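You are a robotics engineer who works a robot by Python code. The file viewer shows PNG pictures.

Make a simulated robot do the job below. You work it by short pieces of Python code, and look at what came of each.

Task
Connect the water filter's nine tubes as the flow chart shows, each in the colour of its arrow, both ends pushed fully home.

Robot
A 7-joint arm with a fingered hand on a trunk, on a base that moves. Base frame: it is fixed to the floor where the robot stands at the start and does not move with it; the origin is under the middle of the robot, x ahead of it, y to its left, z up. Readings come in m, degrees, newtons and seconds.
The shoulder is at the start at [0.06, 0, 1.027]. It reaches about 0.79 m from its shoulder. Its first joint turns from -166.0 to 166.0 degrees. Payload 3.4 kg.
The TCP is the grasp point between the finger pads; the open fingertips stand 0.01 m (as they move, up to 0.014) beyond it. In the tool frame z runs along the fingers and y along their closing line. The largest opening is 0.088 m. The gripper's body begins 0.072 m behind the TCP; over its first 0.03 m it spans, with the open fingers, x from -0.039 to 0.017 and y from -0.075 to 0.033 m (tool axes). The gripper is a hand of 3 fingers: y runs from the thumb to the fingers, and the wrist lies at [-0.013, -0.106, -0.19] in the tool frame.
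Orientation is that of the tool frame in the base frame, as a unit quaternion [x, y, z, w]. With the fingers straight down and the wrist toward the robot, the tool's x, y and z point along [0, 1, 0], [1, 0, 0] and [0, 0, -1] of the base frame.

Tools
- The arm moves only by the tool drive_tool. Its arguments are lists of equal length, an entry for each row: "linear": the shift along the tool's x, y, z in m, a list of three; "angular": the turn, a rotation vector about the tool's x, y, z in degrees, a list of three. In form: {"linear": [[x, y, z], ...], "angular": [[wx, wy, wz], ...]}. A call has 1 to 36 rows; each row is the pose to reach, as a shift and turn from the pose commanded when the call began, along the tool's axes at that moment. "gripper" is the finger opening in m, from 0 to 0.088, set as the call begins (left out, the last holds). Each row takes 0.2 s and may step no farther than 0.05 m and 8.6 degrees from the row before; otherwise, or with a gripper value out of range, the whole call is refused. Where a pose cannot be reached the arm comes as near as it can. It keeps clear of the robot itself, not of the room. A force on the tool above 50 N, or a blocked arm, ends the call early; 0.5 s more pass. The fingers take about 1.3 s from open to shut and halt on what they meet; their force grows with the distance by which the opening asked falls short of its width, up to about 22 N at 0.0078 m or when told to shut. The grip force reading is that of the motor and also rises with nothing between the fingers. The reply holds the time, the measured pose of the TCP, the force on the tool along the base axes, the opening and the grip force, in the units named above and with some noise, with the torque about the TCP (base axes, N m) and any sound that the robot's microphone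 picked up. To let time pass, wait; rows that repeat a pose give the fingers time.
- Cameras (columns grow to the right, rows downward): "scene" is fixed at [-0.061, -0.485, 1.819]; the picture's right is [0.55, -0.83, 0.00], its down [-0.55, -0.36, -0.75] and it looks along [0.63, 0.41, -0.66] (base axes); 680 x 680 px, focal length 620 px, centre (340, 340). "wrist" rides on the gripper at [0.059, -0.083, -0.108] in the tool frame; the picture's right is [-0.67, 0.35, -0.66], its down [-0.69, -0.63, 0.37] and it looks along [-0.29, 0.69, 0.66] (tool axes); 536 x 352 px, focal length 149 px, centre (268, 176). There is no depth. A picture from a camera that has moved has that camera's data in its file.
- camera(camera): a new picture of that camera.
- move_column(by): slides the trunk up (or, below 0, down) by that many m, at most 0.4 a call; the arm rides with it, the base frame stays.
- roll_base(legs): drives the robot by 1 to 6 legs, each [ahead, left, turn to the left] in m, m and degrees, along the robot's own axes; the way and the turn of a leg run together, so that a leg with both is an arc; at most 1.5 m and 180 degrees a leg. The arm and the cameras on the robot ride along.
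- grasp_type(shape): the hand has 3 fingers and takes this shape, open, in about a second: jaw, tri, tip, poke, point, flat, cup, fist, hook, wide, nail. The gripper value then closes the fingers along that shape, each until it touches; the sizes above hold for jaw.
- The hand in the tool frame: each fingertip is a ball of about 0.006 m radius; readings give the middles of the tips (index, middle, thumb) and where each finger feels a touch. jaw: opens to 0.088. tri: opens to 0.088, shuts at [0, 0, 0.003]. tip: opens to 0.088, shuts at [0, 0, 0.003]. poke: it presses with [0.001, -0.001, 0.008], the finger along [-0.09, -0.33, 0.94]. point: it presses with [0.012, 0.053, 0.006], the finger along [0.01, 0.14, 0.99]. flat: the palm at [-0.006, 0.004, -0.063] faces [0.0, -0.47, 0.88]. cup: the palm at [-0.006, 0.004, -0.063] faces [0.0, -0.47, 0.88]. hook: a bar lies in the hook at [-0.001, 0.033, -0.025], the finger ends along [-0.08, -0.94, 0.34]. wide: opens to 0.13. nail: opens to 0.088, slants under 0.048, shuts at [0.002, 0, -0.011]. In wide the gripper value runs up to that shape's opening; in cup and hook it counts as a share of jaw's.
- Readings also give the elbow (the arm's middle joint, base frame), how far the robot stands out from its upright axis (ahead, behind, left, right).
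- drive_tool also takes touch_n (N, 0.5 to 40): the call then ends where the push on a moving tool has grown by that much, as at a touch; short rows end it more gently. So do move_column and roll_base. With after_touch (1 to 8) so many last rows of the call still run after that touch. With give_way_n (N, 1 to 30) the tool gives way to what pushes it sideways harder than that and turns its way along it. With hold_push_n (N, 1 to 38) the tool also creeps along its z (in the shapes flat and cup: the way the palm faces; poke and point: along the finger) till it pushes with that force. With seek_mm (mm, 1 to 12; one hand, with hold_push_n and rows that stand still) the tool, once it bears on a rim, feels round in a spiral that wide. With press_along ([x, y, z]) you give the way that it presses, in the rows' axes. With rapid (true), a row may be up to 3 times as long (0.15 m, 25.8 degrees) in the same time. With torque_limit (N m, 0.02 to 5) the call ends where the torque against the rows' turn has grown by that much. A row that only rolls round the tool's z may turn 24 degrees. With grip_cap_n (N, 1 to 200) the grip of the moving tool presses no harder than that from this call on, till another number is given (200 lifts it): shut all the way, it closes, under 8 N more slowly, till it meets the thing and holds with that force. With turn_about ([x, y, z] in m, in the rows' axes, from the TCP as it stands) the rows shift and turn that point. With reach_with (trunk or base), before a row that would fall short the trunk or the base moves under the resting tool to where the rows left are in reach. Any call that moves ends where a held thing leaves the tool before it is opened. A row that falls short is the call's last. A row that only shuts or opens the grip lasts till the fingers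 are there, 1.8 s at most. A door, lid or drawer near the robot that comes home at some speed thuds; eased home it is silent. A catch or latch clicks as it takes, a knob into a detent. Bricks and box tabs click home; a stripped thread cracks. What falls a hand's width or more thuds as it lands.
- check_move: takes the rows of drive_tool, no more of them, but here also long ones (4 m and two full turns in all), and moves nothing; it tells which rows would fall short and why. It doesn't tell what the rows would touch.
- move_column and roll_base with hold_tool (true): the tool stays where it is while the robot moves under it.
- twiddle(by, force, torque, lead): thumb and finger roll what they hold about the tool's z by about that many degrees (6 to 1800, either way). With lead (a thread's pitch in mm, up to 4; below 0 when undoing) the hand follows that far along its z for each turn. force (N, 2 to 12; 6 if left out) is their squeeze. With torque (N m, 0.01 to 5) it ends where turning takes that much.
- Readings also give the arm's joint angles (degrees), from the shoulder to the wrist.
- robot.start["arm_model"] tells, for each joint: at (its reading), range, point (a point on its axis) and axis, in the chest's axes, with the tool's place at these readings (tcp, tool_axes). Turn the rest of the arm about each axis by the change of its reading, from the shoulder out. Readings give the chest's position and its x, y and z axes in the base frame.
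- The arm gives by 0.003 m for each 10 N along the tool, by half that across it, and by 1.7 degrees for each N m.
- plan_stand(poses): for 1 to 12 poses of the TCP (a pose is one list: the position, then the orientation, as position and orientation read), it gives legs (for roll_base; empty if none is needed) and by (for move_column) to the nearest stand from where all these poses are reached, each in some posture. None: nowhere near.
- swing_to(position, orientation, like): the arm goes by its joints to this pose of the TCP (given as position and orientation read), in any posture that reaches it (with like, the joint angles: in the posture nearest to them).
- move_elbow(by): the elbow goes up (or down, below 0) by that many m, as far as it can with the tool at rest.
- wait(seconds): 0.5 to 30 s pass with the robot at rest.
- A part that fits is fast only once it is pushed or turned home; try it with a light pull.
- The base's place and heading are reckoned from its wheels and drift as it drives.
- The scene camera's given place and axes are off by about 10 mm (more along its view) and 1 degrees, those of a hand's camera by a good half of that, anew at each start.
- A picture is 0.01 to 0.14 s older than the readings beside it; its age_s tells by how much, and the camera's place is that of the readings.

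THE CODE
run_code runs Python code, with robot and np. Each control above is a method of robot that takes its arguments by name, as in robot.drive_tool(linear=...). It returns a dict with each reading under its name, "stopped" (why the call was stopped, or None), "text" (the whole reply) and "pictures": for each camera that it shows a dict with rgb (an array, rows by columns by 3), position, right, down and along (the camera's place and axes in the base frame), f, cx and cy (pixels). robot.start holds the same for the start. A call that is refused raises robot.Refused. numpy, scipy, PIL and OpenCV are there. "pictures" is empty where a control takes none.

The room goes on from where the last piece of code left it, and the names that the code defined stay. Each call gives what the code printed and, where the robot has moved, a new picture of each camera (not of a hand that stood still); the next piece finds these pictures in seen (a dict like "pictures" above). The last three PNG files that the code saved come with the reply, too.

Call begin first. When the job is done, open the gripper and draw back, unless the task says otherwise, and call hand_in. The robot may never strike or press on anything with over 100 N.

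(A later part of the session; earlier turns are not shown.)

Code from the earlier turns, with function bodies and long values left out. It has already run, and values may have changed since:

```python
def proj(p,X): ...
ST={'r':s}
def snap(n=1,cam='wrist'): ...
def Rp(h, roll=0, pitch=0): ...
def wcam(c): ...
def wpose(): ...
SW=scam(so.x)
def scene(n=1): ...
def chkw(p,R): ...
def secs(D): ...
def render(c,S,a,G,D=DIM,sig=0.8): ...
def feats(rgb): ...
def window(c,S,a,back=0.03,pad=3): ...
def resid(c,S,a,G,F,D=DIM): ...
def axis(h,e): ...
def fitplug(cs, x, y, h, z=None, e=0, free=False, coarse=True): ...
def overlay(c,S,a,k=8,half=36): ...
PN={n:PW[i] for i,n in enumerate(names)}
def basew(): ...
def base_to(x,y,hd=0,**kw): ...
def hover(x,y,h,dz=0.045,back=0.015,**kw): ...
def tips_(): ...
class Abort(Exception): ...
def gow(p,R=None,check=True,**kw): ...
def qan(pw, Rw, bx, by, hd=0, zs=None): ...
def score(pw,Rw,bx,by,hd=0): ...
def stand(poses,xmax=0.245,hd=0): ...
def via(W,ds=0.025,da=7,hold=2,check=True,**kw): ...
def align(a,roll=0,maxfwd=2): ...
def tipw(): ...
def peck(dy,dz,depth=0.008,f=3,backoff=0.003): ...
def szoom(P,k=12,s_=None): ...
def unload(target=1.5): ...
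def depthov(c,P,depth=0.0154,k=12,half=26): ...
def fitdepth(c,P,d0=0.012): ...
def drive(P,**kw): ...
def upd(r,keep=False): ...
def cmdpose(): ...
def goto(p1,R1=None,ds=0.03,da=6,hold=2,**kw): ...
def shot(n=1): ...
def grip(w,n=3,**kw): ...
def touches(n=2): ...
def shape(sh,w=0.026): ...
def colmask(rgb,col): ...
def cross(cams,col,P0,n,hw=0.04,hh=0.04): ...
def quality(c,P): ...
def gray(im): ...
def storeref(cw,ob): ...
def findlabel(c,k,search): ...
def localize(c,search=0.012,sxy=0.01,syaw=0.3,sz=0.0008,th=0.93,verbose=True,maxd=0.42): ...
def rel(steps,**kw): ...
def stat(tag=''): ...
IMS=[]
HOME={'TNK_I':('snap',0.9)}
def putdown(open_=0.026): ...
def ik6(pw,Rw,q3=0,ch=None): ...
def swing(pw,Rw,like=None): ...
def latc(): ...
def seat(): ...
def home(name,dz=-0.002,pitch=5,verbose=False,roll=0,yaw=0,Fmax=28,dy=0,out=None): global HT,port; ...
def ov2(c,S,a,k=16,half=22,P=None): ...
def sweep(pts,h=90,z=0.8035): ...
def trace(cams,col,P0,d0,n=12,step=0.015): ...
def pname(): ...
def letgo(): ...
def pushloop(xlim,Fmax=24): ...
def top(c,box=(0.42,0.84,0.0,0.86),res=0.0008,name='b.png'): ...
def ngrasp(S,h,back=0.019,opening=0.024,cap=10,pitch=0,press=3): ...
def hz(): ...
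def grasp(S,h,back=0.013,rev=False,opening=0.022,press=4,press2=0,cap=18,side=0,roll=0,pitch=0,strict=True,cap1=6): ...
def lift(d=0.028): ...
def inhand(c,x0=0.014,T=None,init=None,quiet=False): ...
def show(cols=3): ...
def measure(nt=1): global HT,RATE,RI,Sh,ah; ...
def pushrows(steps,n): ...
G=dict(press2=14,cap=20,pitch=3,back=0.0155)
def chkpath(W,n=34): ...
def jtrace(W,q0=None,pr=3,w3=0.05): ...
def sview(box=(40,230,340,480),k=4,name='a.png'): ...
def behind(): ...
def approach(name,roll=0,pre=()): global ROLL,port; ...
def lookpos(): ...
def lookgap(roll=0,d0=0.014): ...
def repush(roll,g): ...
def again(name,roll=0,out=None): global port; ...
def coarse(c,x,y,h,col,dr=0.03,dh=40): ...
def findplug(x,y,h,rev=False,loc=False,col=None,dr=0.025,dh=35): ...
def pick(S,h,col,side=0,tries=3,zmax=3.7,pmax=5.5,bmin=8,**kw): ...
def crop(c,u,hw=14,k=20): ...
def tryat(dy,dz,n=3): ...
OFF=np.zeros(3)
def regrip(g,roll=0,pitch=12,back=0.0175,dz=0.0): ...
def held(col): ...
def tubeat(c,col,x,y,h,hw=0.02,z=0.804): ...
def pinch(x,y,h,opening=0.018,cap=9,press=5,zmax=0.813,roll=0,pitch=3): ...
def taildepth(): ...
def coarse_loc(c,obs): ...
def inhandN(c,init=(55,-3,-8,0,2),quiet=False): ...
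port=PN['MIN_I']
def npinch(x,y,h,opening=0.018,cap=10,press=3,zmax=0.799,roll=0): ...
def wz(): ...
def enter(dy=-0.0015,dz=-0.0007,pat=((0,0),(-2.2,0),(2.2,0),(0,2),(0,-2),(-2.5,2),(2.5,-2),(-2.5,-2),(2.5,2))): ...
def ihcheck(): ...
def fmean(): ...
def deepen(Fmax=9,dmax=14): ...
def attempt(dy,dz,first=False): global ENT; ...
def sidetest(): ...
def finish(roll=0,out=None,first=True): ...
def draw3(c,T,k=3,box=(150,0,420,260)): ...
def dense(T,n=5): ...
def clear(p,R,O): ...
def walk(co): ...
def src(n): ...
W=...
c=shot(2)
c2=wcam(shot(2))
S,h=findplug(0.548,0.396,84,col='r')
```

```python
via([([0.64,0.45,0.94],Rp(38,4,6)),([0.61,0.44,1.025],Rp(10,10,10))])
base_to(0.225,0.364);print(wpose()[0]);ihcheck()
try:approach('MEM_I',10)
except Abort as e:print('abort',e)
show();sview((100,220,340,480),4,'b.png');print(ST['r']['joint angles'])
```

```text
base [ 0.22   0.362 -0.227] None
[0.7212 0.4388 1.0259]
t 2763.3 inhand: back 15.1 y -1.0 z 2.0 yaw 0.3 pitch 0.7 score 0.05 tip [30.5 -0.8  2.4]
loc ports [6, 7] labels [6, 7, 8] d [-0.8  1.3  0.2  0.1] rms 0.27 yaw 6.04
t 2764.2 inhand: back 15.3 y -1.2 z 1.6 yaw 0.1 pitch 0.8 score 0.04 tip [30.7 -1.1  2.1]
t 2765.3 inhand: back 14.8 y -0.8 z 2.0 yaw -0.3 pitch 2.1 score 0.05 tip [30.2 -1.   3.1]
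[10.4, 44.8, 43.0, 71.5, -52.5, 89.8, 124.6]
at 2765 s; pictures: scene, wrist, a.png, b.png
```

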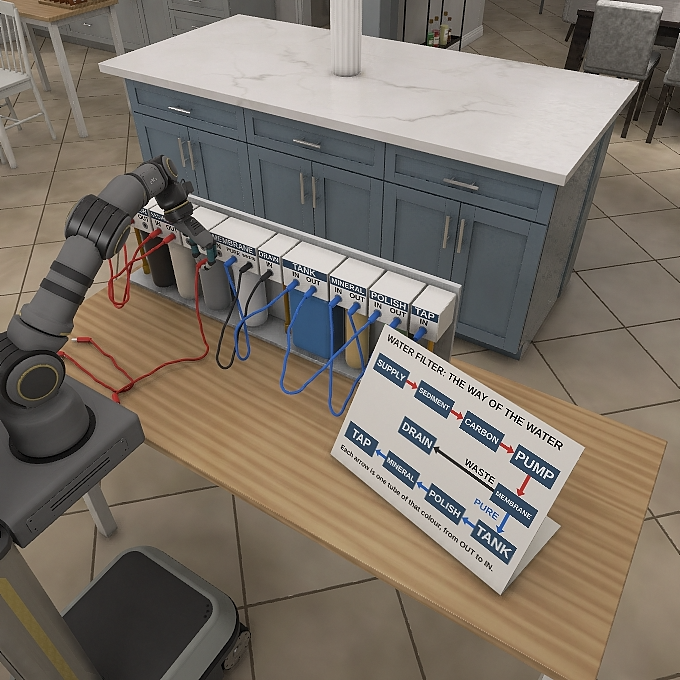

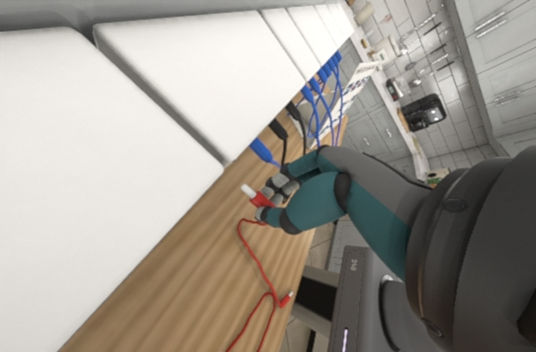

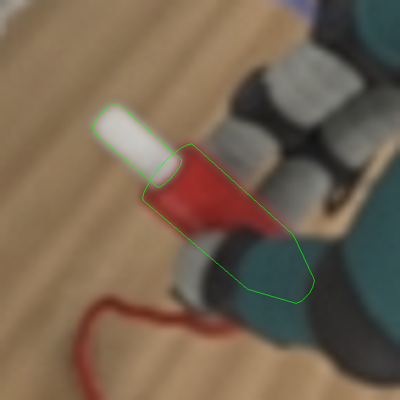

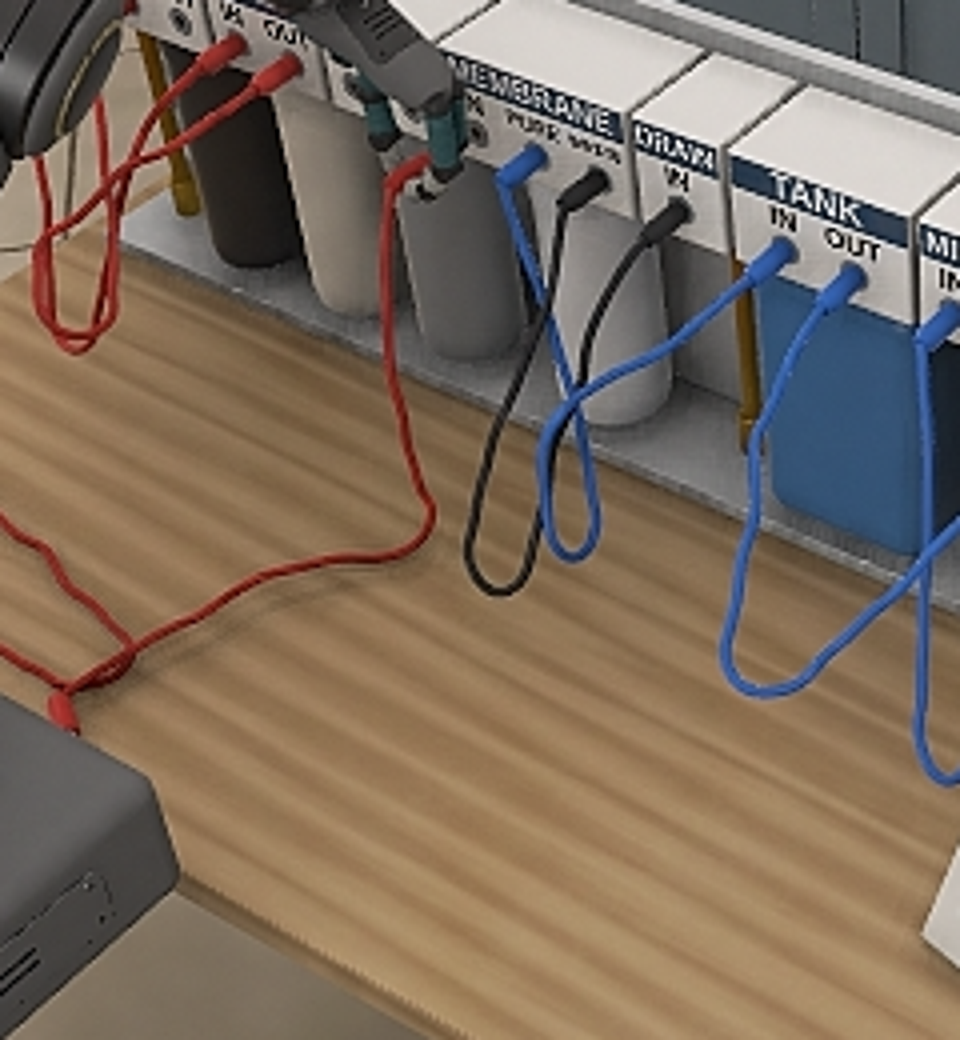

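```python
try:
    ok=attempt(-0.001,-0.0003,True);print(ok)
    if ok:finish(10,first=False)
except Abort as e:print('abort',e)
show();sview((60,200,300,460),4,'b.png');print(ST['r']['joint angles'])
```

```text
pre d [-6.6 -2.7 -0.2] F [0.2, -0.5, -0.5] w 0.0081  
t 2769.3 try d [ 6.3 -3.1 -0.4] F [1.2, -0.1, 1.2] w 0.0073 stop 
  push d [ 7.3 -2.   0.3] F [-2.0, 0.8, 0.4] w 0.0063  
  push d [ 9.5 -2.   0.9] F [-6.0, -1.1, -0.1] w 0.0072  
  push d [11.  -1.9  0.9] F [-8.6, -0.5, -0.1] w 0.0079  
  push d [11.6 -2.6  0.5] F [-13.7, -2.6, -0.5] w 0.0068  
side [-2.6 -0.7 -0. ] [-2.9  2.8  0.8]
abort not in
[5.7, 51.0, 39.5, 59.3, -54.5, 90.7, 121.5]
at 2777 s; pictures: scene, wrist, a.png, b.png
```

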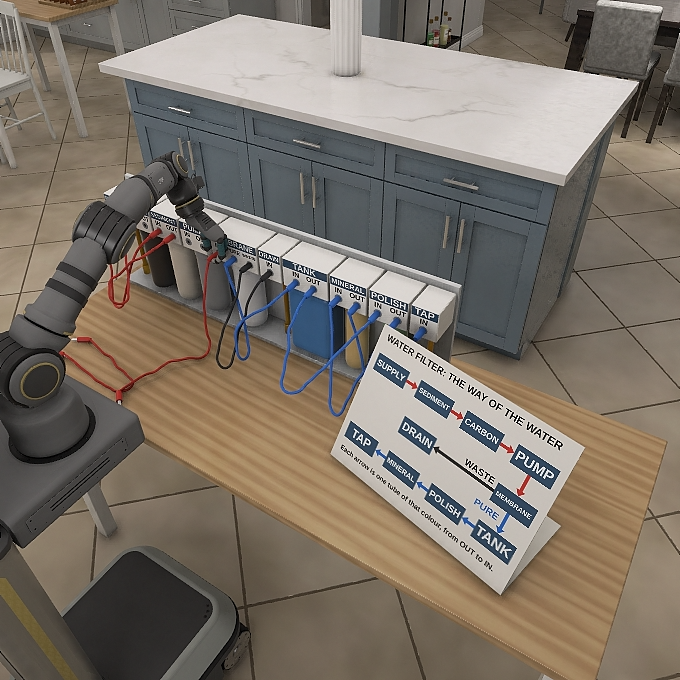

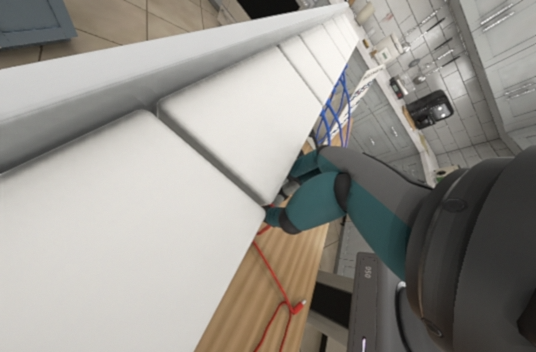

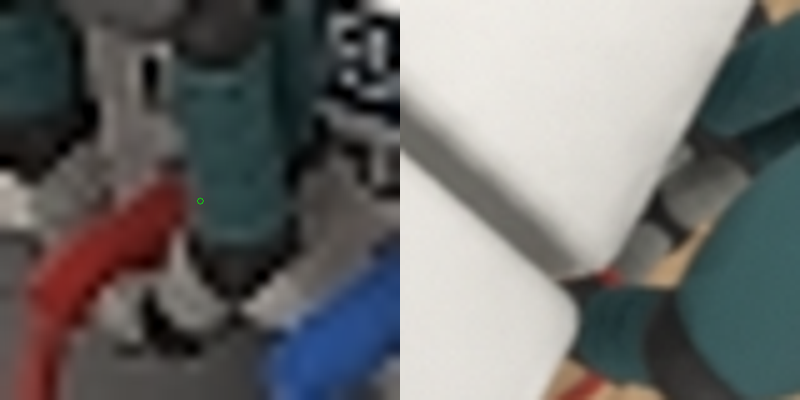

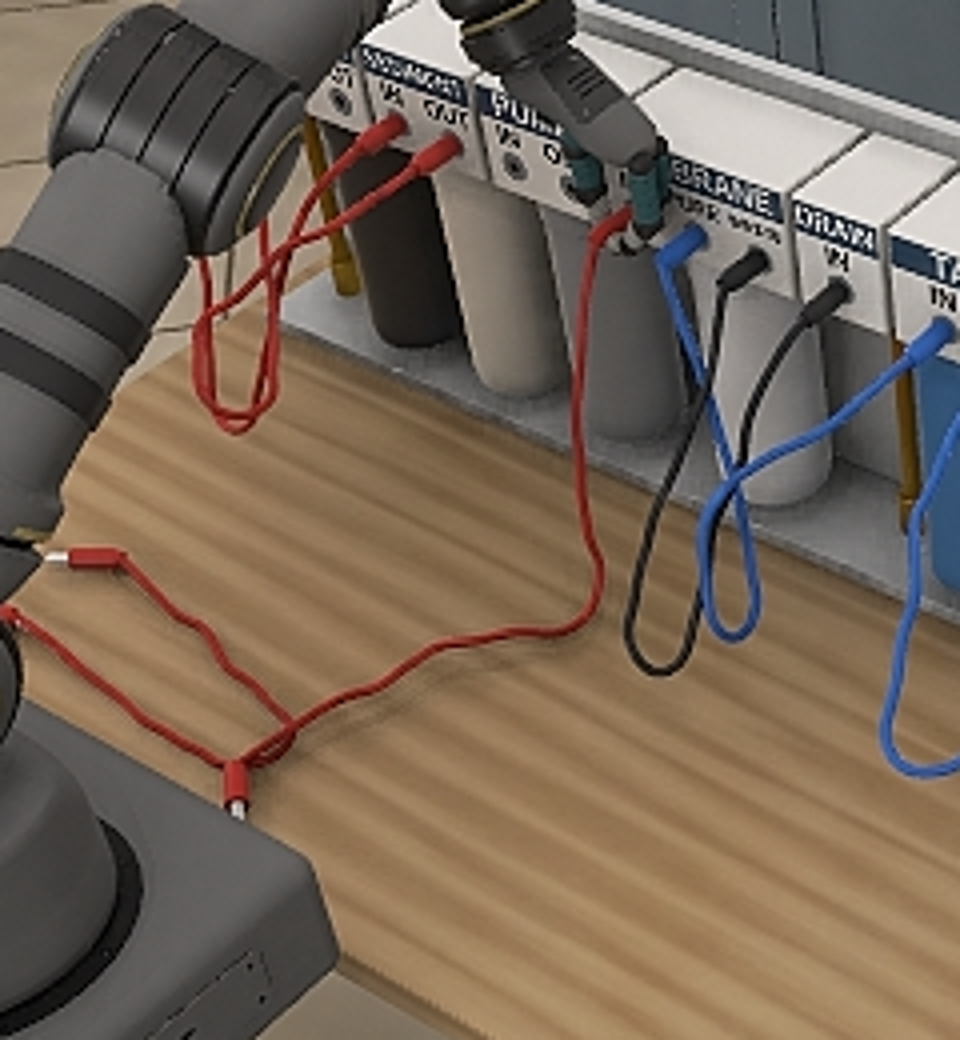

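```python
try:finish(10,first=False)
except Abort as e:print('abort',e)
show();sview((60,200,300,460),4,'b.png');print(ST['r']['joint angles'])
```

```text
regrip 0.0063 [1.8, 1.1, 0.1] [[1.6, 4.7, 1.4], [-8.1, 2.0, 0.4], [-1.4, -8.1, -1.7]]
-26:[-11, -4, -1]
gap mm 5.4  (dy -1.0 dz 0.0)
regrip 0.0073 [-1.6, 1.8, 0.0] [[8.3, 6.2, 2.5], [-7.5, 4.7, 0.8], [0.4, -8.3, 1.1]]
-21:[-8, 1, 0] -18:[-13, 0, 0] -18:[-14, -1, 1] -17:[-18, 0, 0] -15:[-20, -1, 0]
gap mm 5.2  (dy -0.7 dz 0.0)
regrip 0.0071 [-0.9, 0.3, 0.3] [[7.9, 3.6, 2.6], [-7.3, 2.1, 0.7], [-0.5, -10.4, 2.0]]
-22:[-9, -5, -1]
gap mm 6.3  (dy -0.3 dz 0.0)
MEM_I (None, 6.3)
[19.7, 17.1, 45.9, 98.5, -45.1, 73.5, 133.0]
at 2813 s; pictures: scene, wrist, a.png, b.png
```

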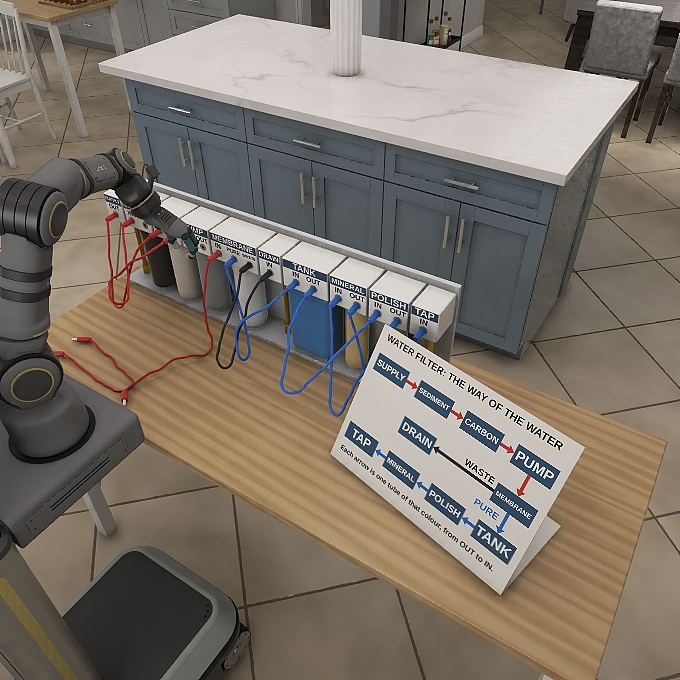

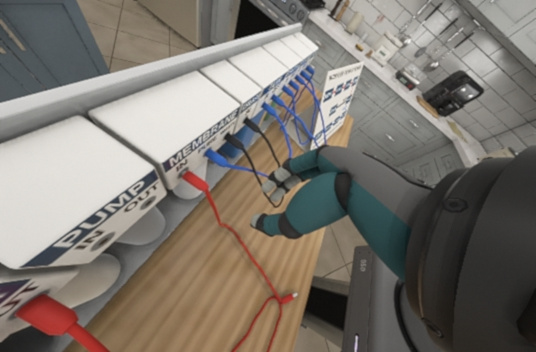

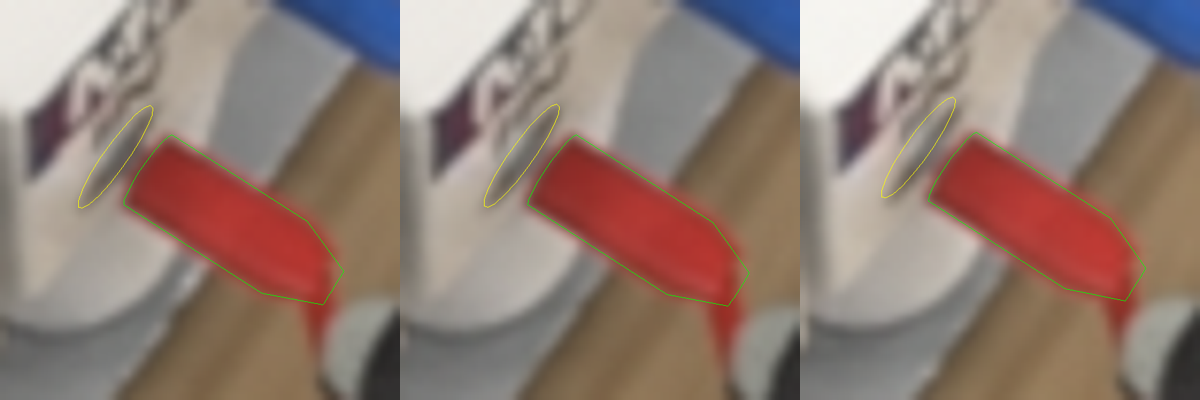

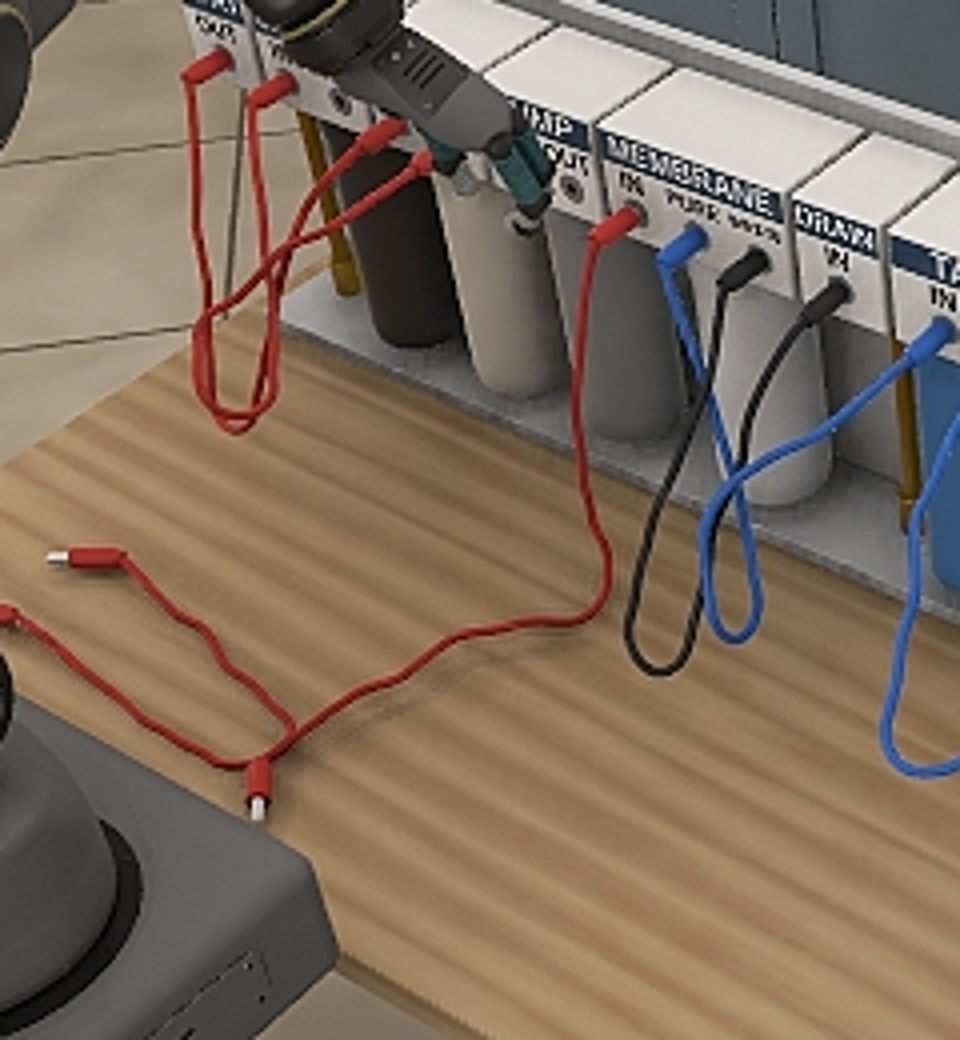

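```python
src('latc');print(OFF,ENT)
def push2(xlim=-0.0135,Fmax=22):
    heard=None;F=-ST['r']['wrist_force'][0]
    for i in range(10):
        if wpose()[0][0]-port[0]>xlim:break
        lat=latc();st=0.003 if F<9 else 0.0022
        r=rel([[st/2,*lat],[st,*lat],[st,*lat],[st,*lat]],grip_cap_n=25);f=np.array(r.get('mean force') or r['wrist_force']);F=-f[0]
        print(((wpose()[0]-port)*1000).round(1),f.round(1),np.round(r['ft_torque'],2),r['width'],r['finger_force'],np.round(np.array([t or [0,0,0] for t in r.get('touch') or [None]*3])*1000,1).tolist(),r.get('heard') or '')
        if r.get('heard'):heard=r['heard']
        if F>Fmax or (heard and F>15) or r['width']<0.004:break
    return heard
port=PN['MEM_I']
via([([0.725,port[1],1.05],Rp(0,10,10))]);localize(shot(2))
gow(lookpos(),Rp(0,10,22),gripper=0.025);g,im=fitdepth(wcam(snap(2)),port,0.011);IMS.append(im)
OFF[:]=[0,-0.0005,0]
via([(port+[-0.028,0,0.022],Rp(0,10,12),0.01)]);regrip(g,10,back=0.0205);print(((wpose()[0]-port)*1000).round(1),np.round(ST['r']['ft_torque'],2))
IMS.append(crop(scene(2),proj(SW,port)));IMS.append(hz());show()
```

```text
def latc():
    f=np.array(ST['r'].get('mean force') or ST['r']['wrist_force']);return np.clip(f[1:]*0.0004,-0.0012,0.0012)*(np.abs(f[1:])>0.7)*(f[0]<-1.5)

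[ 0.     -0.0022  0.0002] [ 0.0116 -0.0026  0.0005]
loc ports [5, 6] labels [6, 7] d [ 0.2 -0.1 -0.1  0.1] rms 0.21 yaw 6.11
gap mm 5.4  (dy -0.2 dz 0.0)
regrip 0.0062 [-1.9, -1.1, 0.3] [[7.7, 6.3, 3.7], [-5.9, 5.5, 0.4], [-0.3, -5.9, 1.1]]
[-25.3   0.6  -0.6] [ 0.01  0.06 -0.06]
at 2820 s; pictures: scene, wrist, a.png
```

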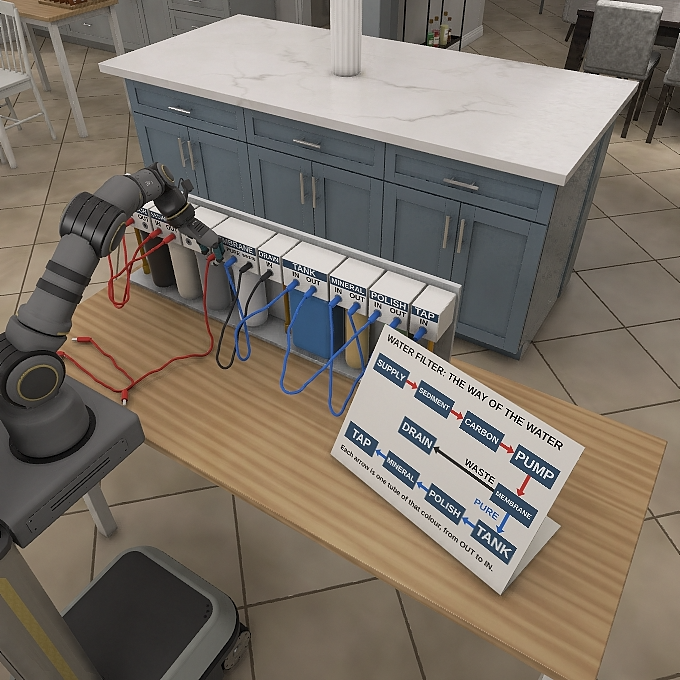

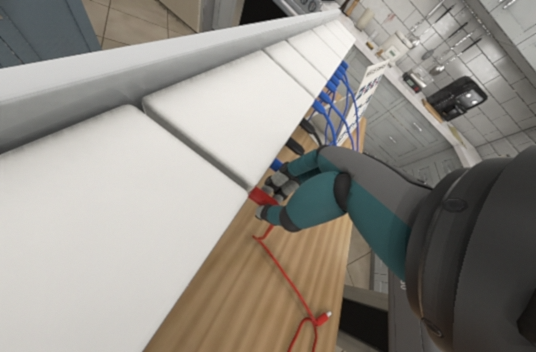

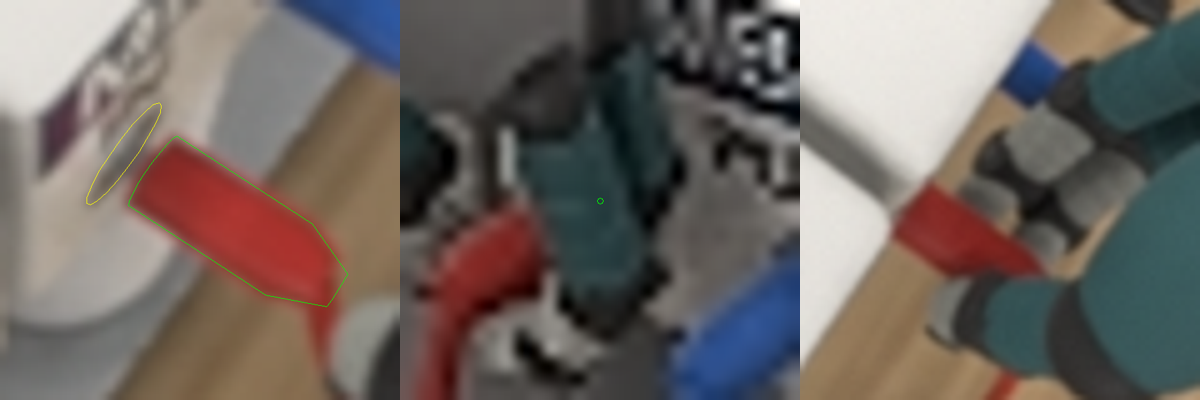

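```python
heard=push2();print(heard)
IMS.append(crop(scene(2),proj(SW,port)));IMS.append(hz());letgo();g=lookgap(10);show()
```

```text
[-24.6  -0.4  -0.4] [-6.2 -1.5 -2. ] [ 0.02 -0.01 -0.06] 0.0061 21.5 [[8.0, 7.0, 2.7], [-6.6, 5.0, 0.6], [0.1, -6.8, -0.3]] 
[-24.5   0.    0.1] [-11.2  -1.   -0. ] [ 0.    0.03 -0.1 ] 0.0061 21.8 [[7.3, 7.7, 3.2], [-6.5, 4.6, 0.0], [-0.3, -5.5, 0.2]] 
[-24.3  -0.2   0. ] [-15.4  -2.    0. ] [ 0.02  0.02 -0.13] 0.0051 22.2 [[7.6, 6.4, 2.8], [-3.7, 4.9, 1.5], [-1.1, -7.3, -0.6]] 
[-22.4   0.2  -1.8] [-17.5  -0.9  -0. ] [-0.02 -0.01 -0.13] 0.0053 21.7 [[7.6, 5.6, 2.0], [-5.3, 4.7, 1.1], [-1.8, -6.2, -0.7]] 
[-19.1   0.1  -3.5] [-21.1   0.4  -1.7] [ 0.01  0.02 -0.16] 0.0047 22.6 [[7.8, 6.8, 1.2], [-5.1, 5.2, -0.4], [-4.0, -6.2, -2.1]] 
[-17.8  -0.6  -3.7] [-19.9  -0.   -2. ] [ 0.01 -0.02 -0.18] 0.0046 22.2 [[6.9, 6.7, 0.8], [-5.4, 5.1, 0.3], [-5.0, -6.7, -3.1]] 
[-15.   -0.1  -3.8] [-20.9  -0.2  -3.2] [-0.01  0.01 -0.17] 0.0045 21.7 [[6.6, 6.1, 0.2], [-5.2, 3.7, -0.9], [-6.1, -6.4, -4.4]] 
[-13.3   0.2  -6.5] [-21.4  -0.2  -3.7] [-0.02 -0.04 -0.15] 0.0045 22.1 [[6.4, 6.1, 0.4], [-5.3, 4.1, -1.3], [-6.6, -5.9, -5.3]] 
None
gap mm 5.1  (dy 0.1 dz -0.0)
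at 2832 s; pictures: scene, wrist, a.png
```

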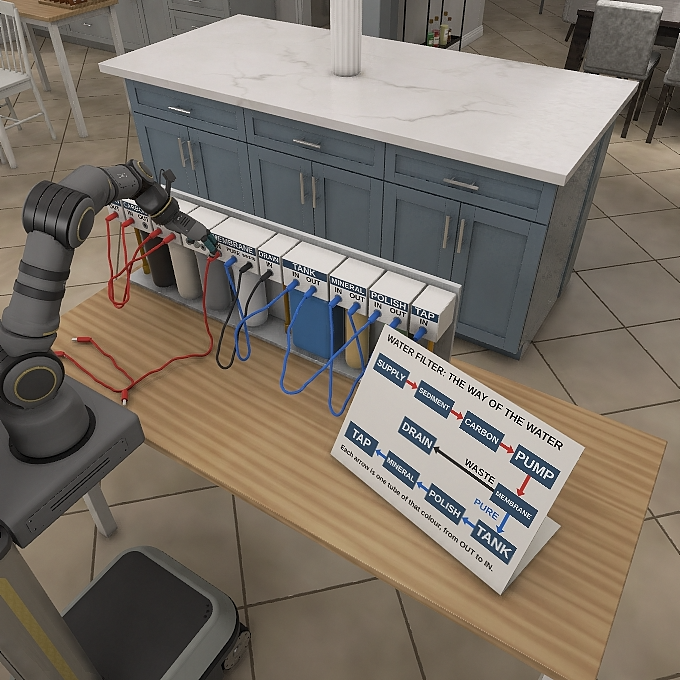

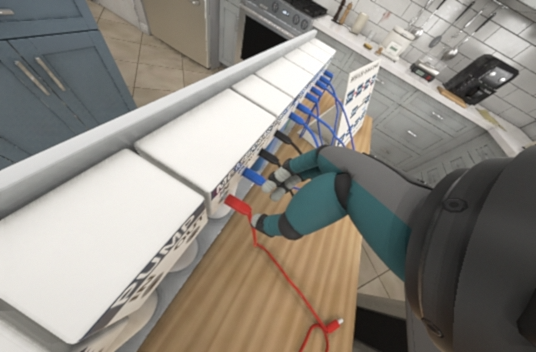

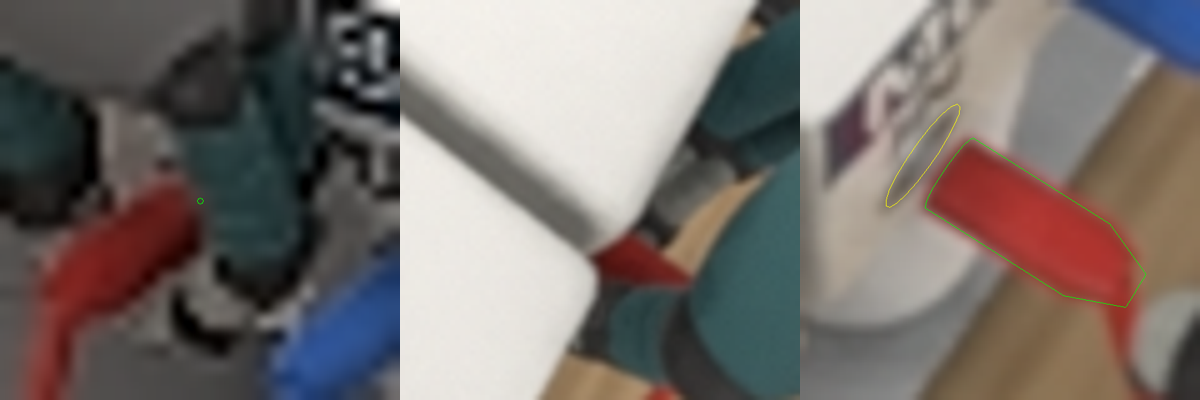

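```python
B=[]
for i in range(4):
    r=upd(robot.wait(seconds=0.5));B.append(np.r_[r['wrist_force'],r['ft_torque']])
B=np.array(B);print(B.mean(0).round(2),B.std(0).round(2));TB=B.mean(0)[3:]
def mom():
    r=ST['r'];f=np.array(r.get('mean force') or r['wrist_force']);t=np.array(r['ft_torque'])-TB
    return f,t,t+np.cross(wpose()[0]-(port+[0.004,0,0]),f)
def push3(xlim=-0.0135,Fmax=24,n=10):
    heard=None
    for i in range(n):
        if wpose()[0][0]-port[0]>xlim:break
        f,t,m=mom();F=-f[0];st=0.003 if F<9 else 0.0018
        d=np.array([st,np.clip(-m[2]*0.008,-0.001,0.001),np.clip(m[1]*0.006,-0.0008,0.0008)]);az=np.clip(t[2]*14,-1.8,1.8)*(abs(t[2])>0.03)
        R=wpose()[1];l=list(map(float,R.T@d));a=list(map(float,R.T@np.array([0,0,az])))
        r=upd(robot.drive_tool(linear=[[x/2 for x in l]]+[l]*3,angular=[[x/2 for x in a]]+[a]*3,grip_cap_n=25));f,t,m=mom();F=-f[0]
        print(((wpose()[0]-port)*1000).round(1),f.round(1),t.round(2),m.round(2),'az %.1f'%az,r['width'],r.get('heard') or '')
        if r.get('heard'):heard=r['heard']
        if F>Fmax or (heard and F>15) or r['width']<0.004:break
    return heard
OFF[:]=[0,0,0.0005]
via([(port+[-0.028,0,0.022],Rp(0,10,12),0.01)]);regrip(g,10,back=0.0215);print([x.round(2) for x in mom()])
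heard=push3();print(heard)
letgo();g=lookgap(10);show()
```

```text
[ 0.05  0.02  0.2  -0.    0.01  0.02] [0.25 0.55 0.66 0.02 0.01 0.02]
regrip 0.0075 [-3.4, -0.9, 0.1] [[9.3, 5.8, 1.8], [-3.3, 5.1, 0.8], [0.7, -7.1, 1.0]]
[array([-0.58, -0.1 ,  0.23]), array([ 0.02,  0.02, -0.11]), array([ 0.01,  0.03, -0.11])]
[-28.1  -1.6  -1.3] [-8.5 -2.8 -0.2] [ 0.02  0.   -0.05] [0.01 0.01 0.03] az -1.5 0.0069 
[-26.7  -2.2  -0.6] [-13.6  -3.3   0.2] [ 0.04  0.01 -0.1 ] [ 0.04  0.02 -0.02] az -0.7 0.0068 
[-24.5   0.    0.2] [-16.1  -2.6   0.1] [ 0.06  0.03 -0.04] [0.06 0.03 0.04] az -1.4 0.0071 
[-22.6  -1.3  -0.6] [-11.8  -2.8  -0.2] [ 0.02  0.   -0.11] [ 0.02  0.   -0.05] az -0.5 0.0066 
[-20.7  -1.3   0.1] [-13.5  -2.6   0.2] [ 0.02 -0.02 -0.12] [ 0.02 -0.02 -0.07] az -1.5 0.0065 
[-18.5   1.1  -0.3] [-13.4  -3.7   0.1] [-0.01  0.   -0.11] [-0.01  0.01 -0.01] az -1.6 0.0064 snap
[-17.9   1.2  -0.5] [-15.   -3.8   0.1] [ 0.02 -0.01 -0.09] [ 0.01 -0.    0.02] az -1.5 0.0063 
snap
gap mm 1.7  (dy -0.6 dz 0.0)
at 2849 s; pictures: scene, wrist, a.png
```

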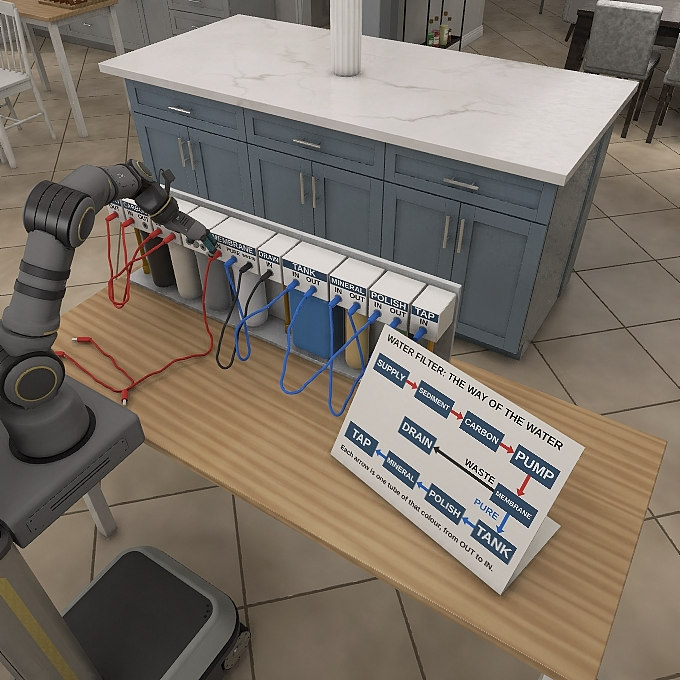

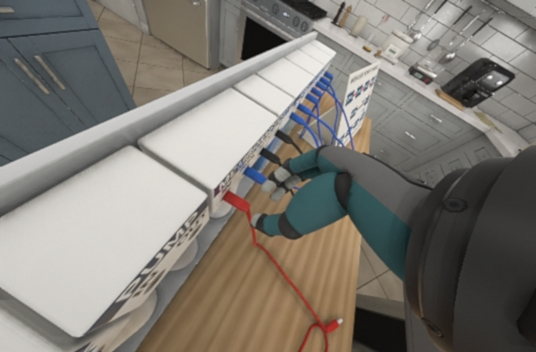

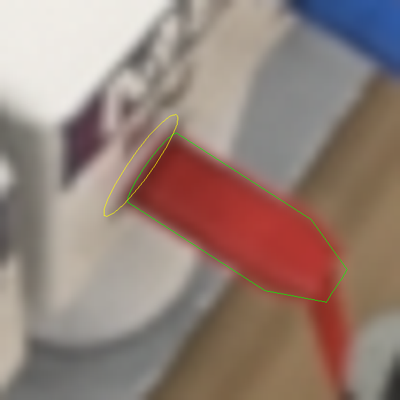

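```python
via([(port+[-0.028,0,0.022],Rp(0,10,12),0.01)]);regrip(0.001,10,back=0.0215)
push3(xlim=-0.014,Fmax=18)
letgo();g=lookgap(10);HOME['MEM_I']=('snap',round(float(g)*1000,1));show();print(HOME)
gow([0.72,port[1],1.09],Rp(0,10,15))
```

```text
regrip 0.0074 [-3.5, -0.3, -0.4] [[6.2, 7.7, 1.5], [-4.5, 5.8, 0.6], [0.9, -6.3, 1.0]]
[-22.3   1.3  -1.9] [-7.6 -2.1 -0.1] [ 0.03 -0.03 -0.08] [ 0.03 -0.02 -0.01] az -1.1 0.0074 
[-21.3   0.9  -0.1] [-12.   -2.5  -0.2] [ 0.03 -0.03 -0.09] [ 0.03 -0.03 -0.01] az -1.1 0.0075 
[-20.8   0.3   0.1] [-16.   -3.2  -0.1] [ 0.02  0.   -0.08] [ 0.02 -0.01  0.01] az -1.2 0.0078 
[-18.8   0.5   0.2] [-19.6  -2.9  -0.2] [ 0.02  0.04 -0.12] [ 0.03  0.03 -0.04] az -1.1 0.0076 
gap mm 1.4  (dy -0.4 dz -0.0)
{'TNK_I': ('snap', 0.9), 'PURE': ('snap', 1.1), 'DRAIN': ('snap', 0.2), 'WASTE': ('snap', 0.2), 'SED_I': ('snap', 0.4), 'SUP_O': ('snap', 1.3), 'MIN_O': ('snap', 1.6), 'TAP': ('snap', 0.4), 'MIN_I': ('snap', 1.3), 'POL_O': ('snap', 0.0), 'SED_O': ('snap', 0.8), 'CAR_I': ('snap', 0.5), 'POL_I': ('snap', 1.0), 'TNK_O': ('snap', 0.8), 'MEM_I': ('snap', 1.4)}
at 2864 s; pictures: scene, wrist, a.png
```

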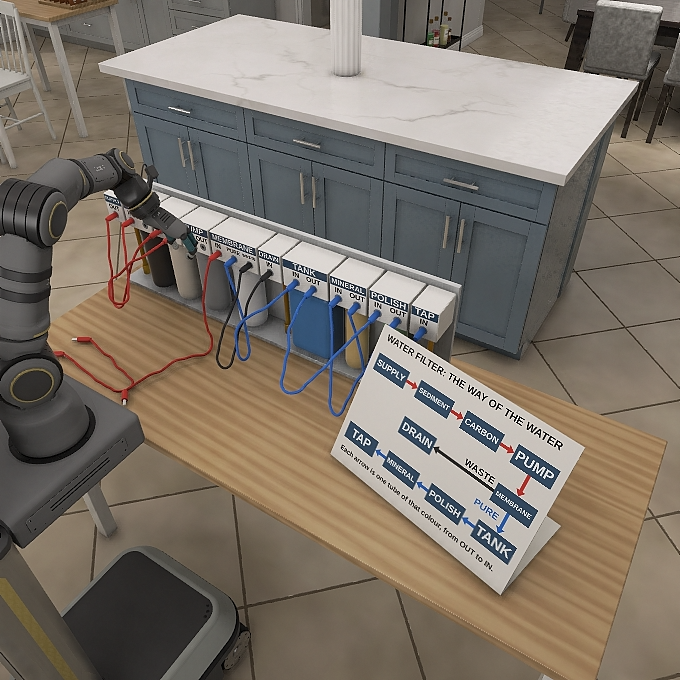

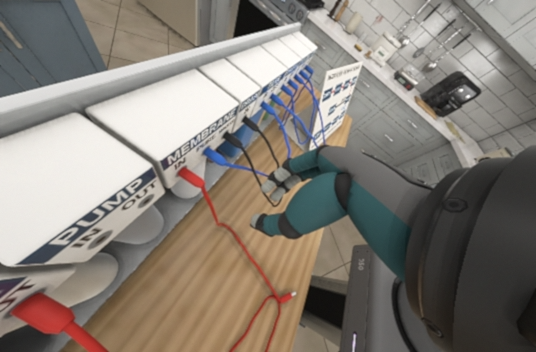

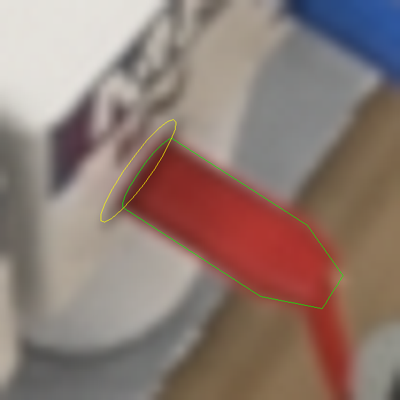

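```python
via([([0.70,0.45,1.08],Rp(30,12,10))])
base_to(0.11,0.42);print(wpose()[0])
via([([0.61,0.48,1.03],Rp(35,12,10))]);c=shot(2);localize(c,search=0.018,sxy=0.02,syaw=0.6);c1=wcam(c)
via([([0.56,0.40,0.95],Rp(70,0,0))]);c2=wcam(shot(2));top(c2,(0.42,0.80,0.25,0.8),0.0005);print(ST['r']['joint angles'],basew())
sview((60,280,260,440),5,'a.png')
```

```text
base [ 0.113  0.422 -0.205] None
[0.5889 0.5075 1.0807]
loc ports [5, 6] labels [7, 8, 9] d [ 0.3 -0.1  0.3 -0.1] rms 0.22 yaw 6.01
[32.8, 9.7, 34.9, 135.3, -87.1, 17.4, 101.1] (np.float64(0.11286019247823084), np.float64(0.42111408403769274), np.float64(-0.10892108063761086))
at 2871 s; pictures: scene, wrist, b.png, a.png
```

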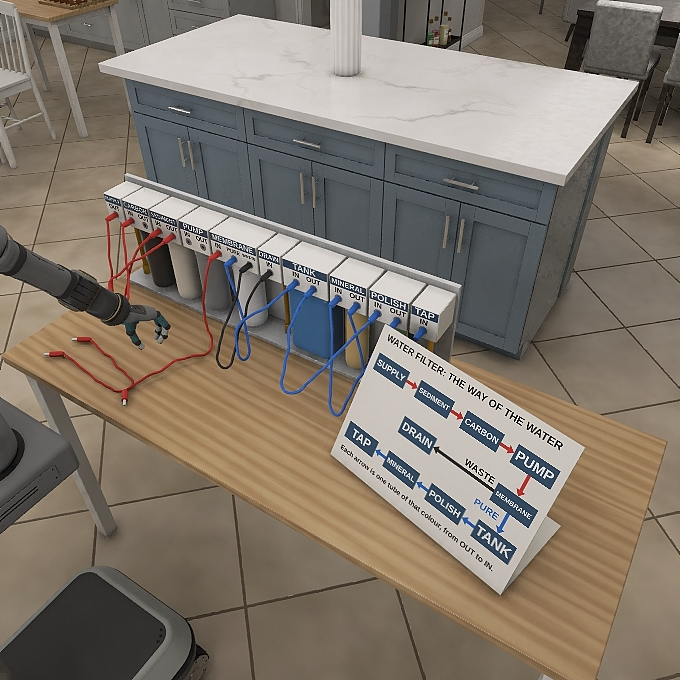

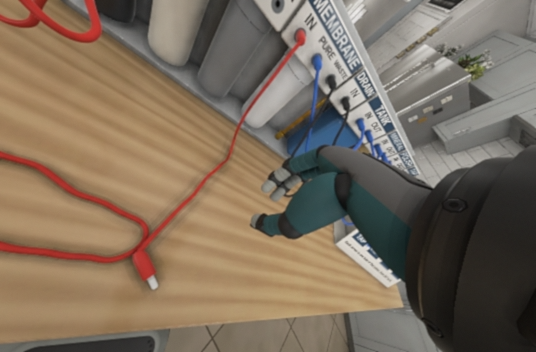

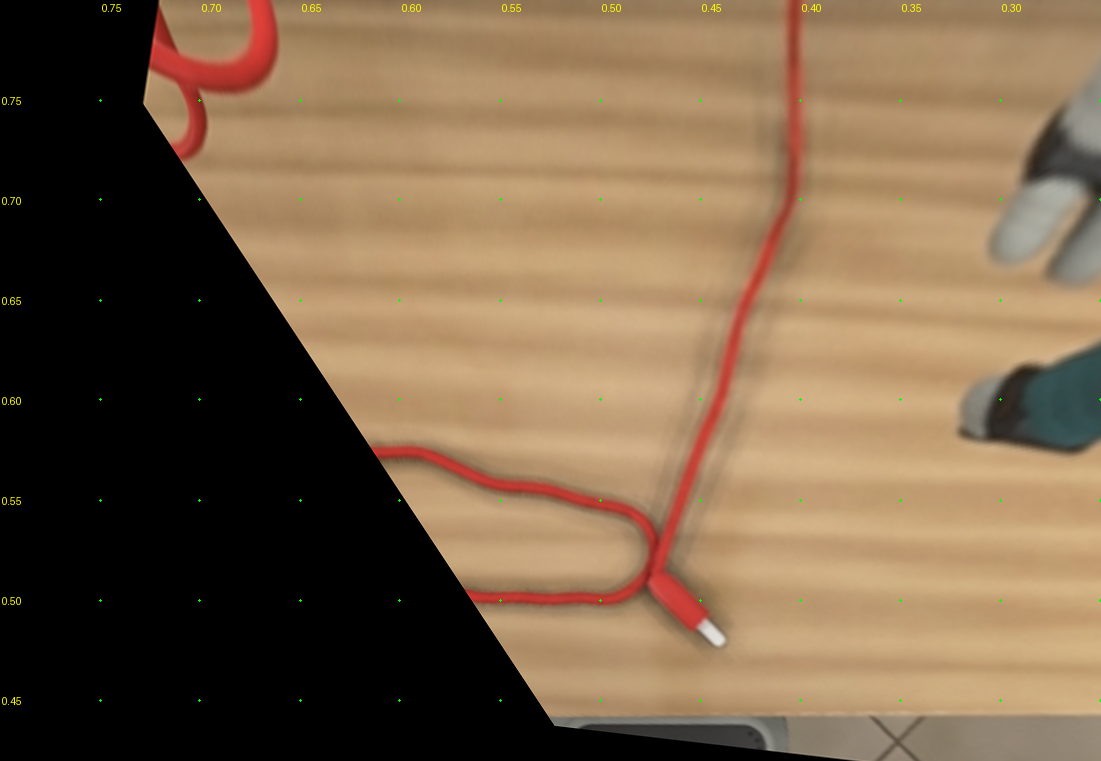

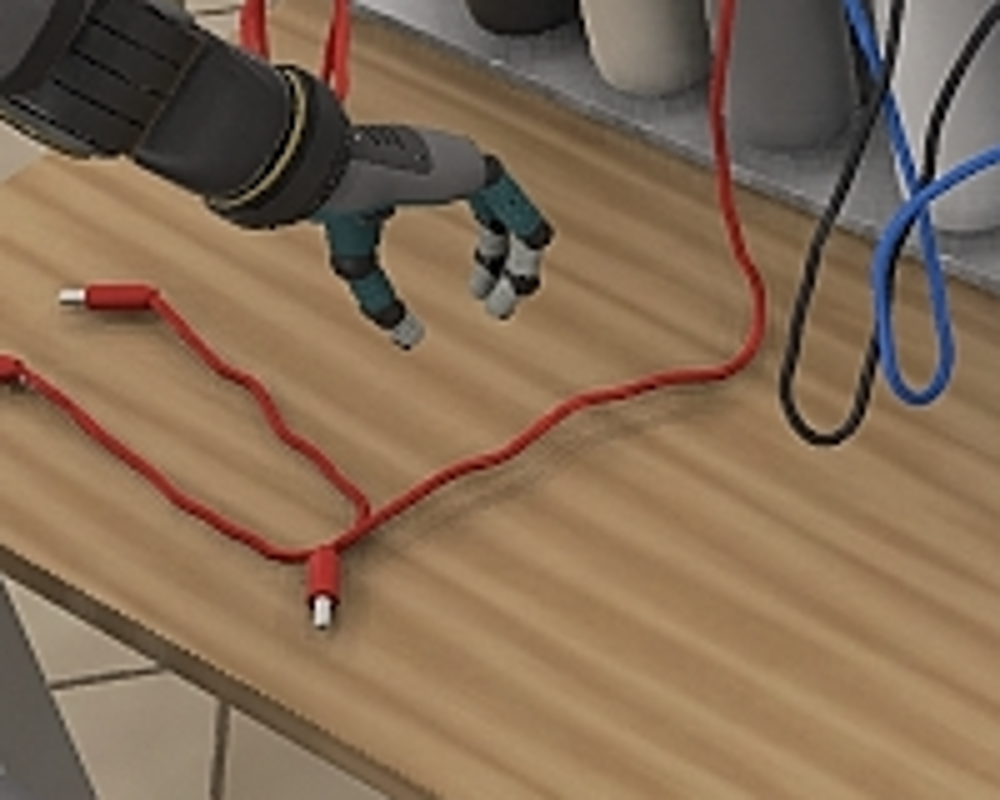

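```python
W=[([0.56,0.44,0.95],Rp(120,0,0)),([0.54,0.47,0.92],Rp(175,0,0)),([0.51,0.47,0.85],Rp(225,0,0)),([0.50,0.46,0.805],Rp(225,0,3))]
print(chkpath(W)[:300]);jtrace(W,ST['r']['joint angles'],5)
for q3 in (0,-25,25):print(ik6(np.array([0.50,0.46,0.81]),Rp(225,0,3),q3))
```

```text
every row is in reach
fingertips at the last pose, as now bent (base frame): [[0.442, 0.486, 0.8], [0.451, 0.498, 0.799], [0.477, 0.468, 0.8]]
0 [0.56  0.404 0.953] 75 [ 34.   9.  35. 136. -89.  13.  99.] 0.0
5 [0.56  0.424 0.951] 100 [  38.   10.   34.  135. -103.   -5.   88.] 0.0
10 [0.558 0.443 0.947] 125 [  39.   15.   31.  130. -119.  -20.   80.] 0.0
15 [0.549 0.456 0.934] 150 [  38.   23.   29.  122. -133.  -34.   70.] 0.0
20 [0.54 0.47 0.92] 175 [  34.   31.   28.  113. -148.  -46.   62.] 0.0
25 [0.526 0.47  0.888] -162 [  30.   40.   27.  106. -160.  -55.   52.] 0.0
30 [0.513 0.47  0.856] -140 [  17.   46.   17.   99. -164.  -63.   36.] 0.0004
34 [0.5   0.46  0.805] -135 [  11.   54.   10.   96. -164.  -61.   32.] 0.0001
[   2.5128   52.4835    0.       96.5171   24.6647   63.8334 -154.1699]
[ -18.0927   56.2423  -25.       96.5216   45.1866   72.236  -167.0674]
[  23.0844   56.2565   25.       96.5053    1.3987   60.4988 -137.9969]
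at 2871 s; pictures: scene, wrist
```

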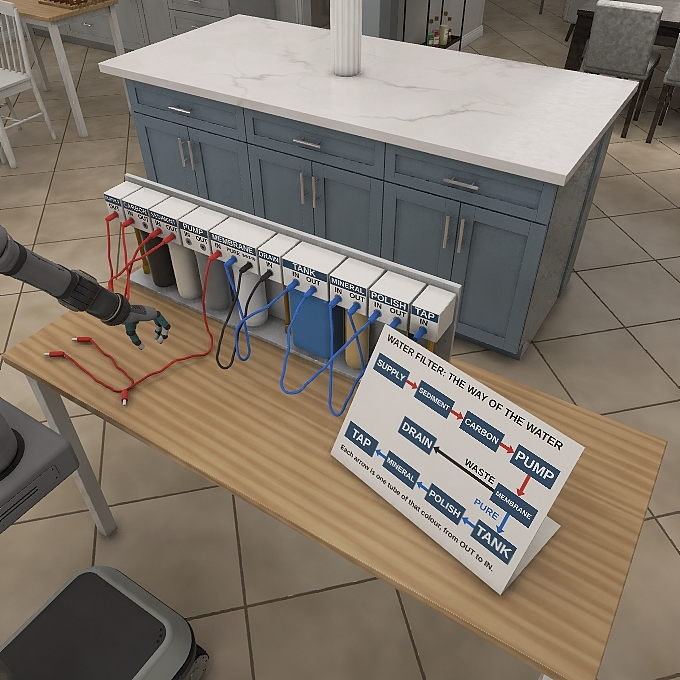

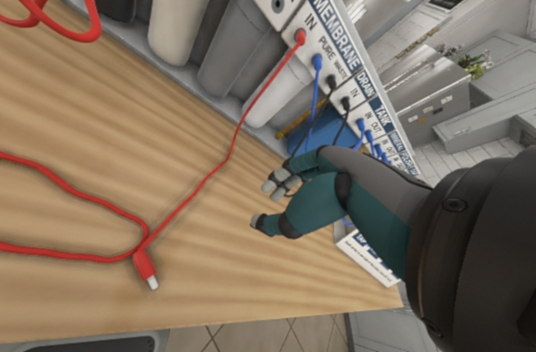

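```python
via([([0.55,0.52,0.97],Rp(90,0,0))])
base_to(0.113,0.33);print(wpose()[0])
W=[([0.55,0.45,0.95],Rp(130,0,0)),([0.54,0.47,0.92],Rp(175,0,0)),([0.515,0.475,0.855],Rp(225,0,0))]
print(chkpath(W)[:100]);jtrace(W+[([0.50,0.46,0.805],Rp(225,0,3))],ST['r']['joint angles'],5)
via(W[:2]);via(W[2:])
S,h=findplug(0.489,0.449,225,col='r');show();print(ST['r']['joint angles'])
```

```text
base [ 0.114  0.331 -0.009] None
[0.5511 0.435  0.968 ]
every row is in reach
fingertips at the last pose, as now bent (base frame): [[0.455, 0.5, 0.853], [
0 [0.551 0.437 0.966] 95 [ 25.   8.  43. 135. -79.  12.  85.] 0.0
5 [0.55  0.446 0.954] 120 [ 55.  24.  68. 132. -68.   8.  40.] 0.0001
10 [0.547 0.456 0.941] 143 [ 63.  55.  79. 126. -66.  26.   1.] 0.0
15 [0.542 0.466 0.926] 166 [ 60.  73.  82. 118. -60.  42. -31.] 0.0
20 [0.533 0.471 0.902] -171 [ 54.  84.  82. 109. -56.  57. -57.] 0.0
25 [0.522 0.474 0.873] -149 [ 47.  90.  81. 100. -55.  70. -78.] 0.0
30 [0.505 0.465 0.822] -135 [ 42.  94.  75.  95. -57.  75. -91.] 0.0
31 [0.5   0.46  0.805] -135 [ 42.  95.  74.  94. -58.  75. -91.] 0.0
coarse 1.34 [0.4907 0.4517 0.8081] 220
plug [0.49   0.4515 0.8081] 225.1 1.11
[42.1, 92.4, 78.4, 94.8, -55.5, 76.2, -90.3]
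at 2881 s; pictures: scene, wrist, a.png
```

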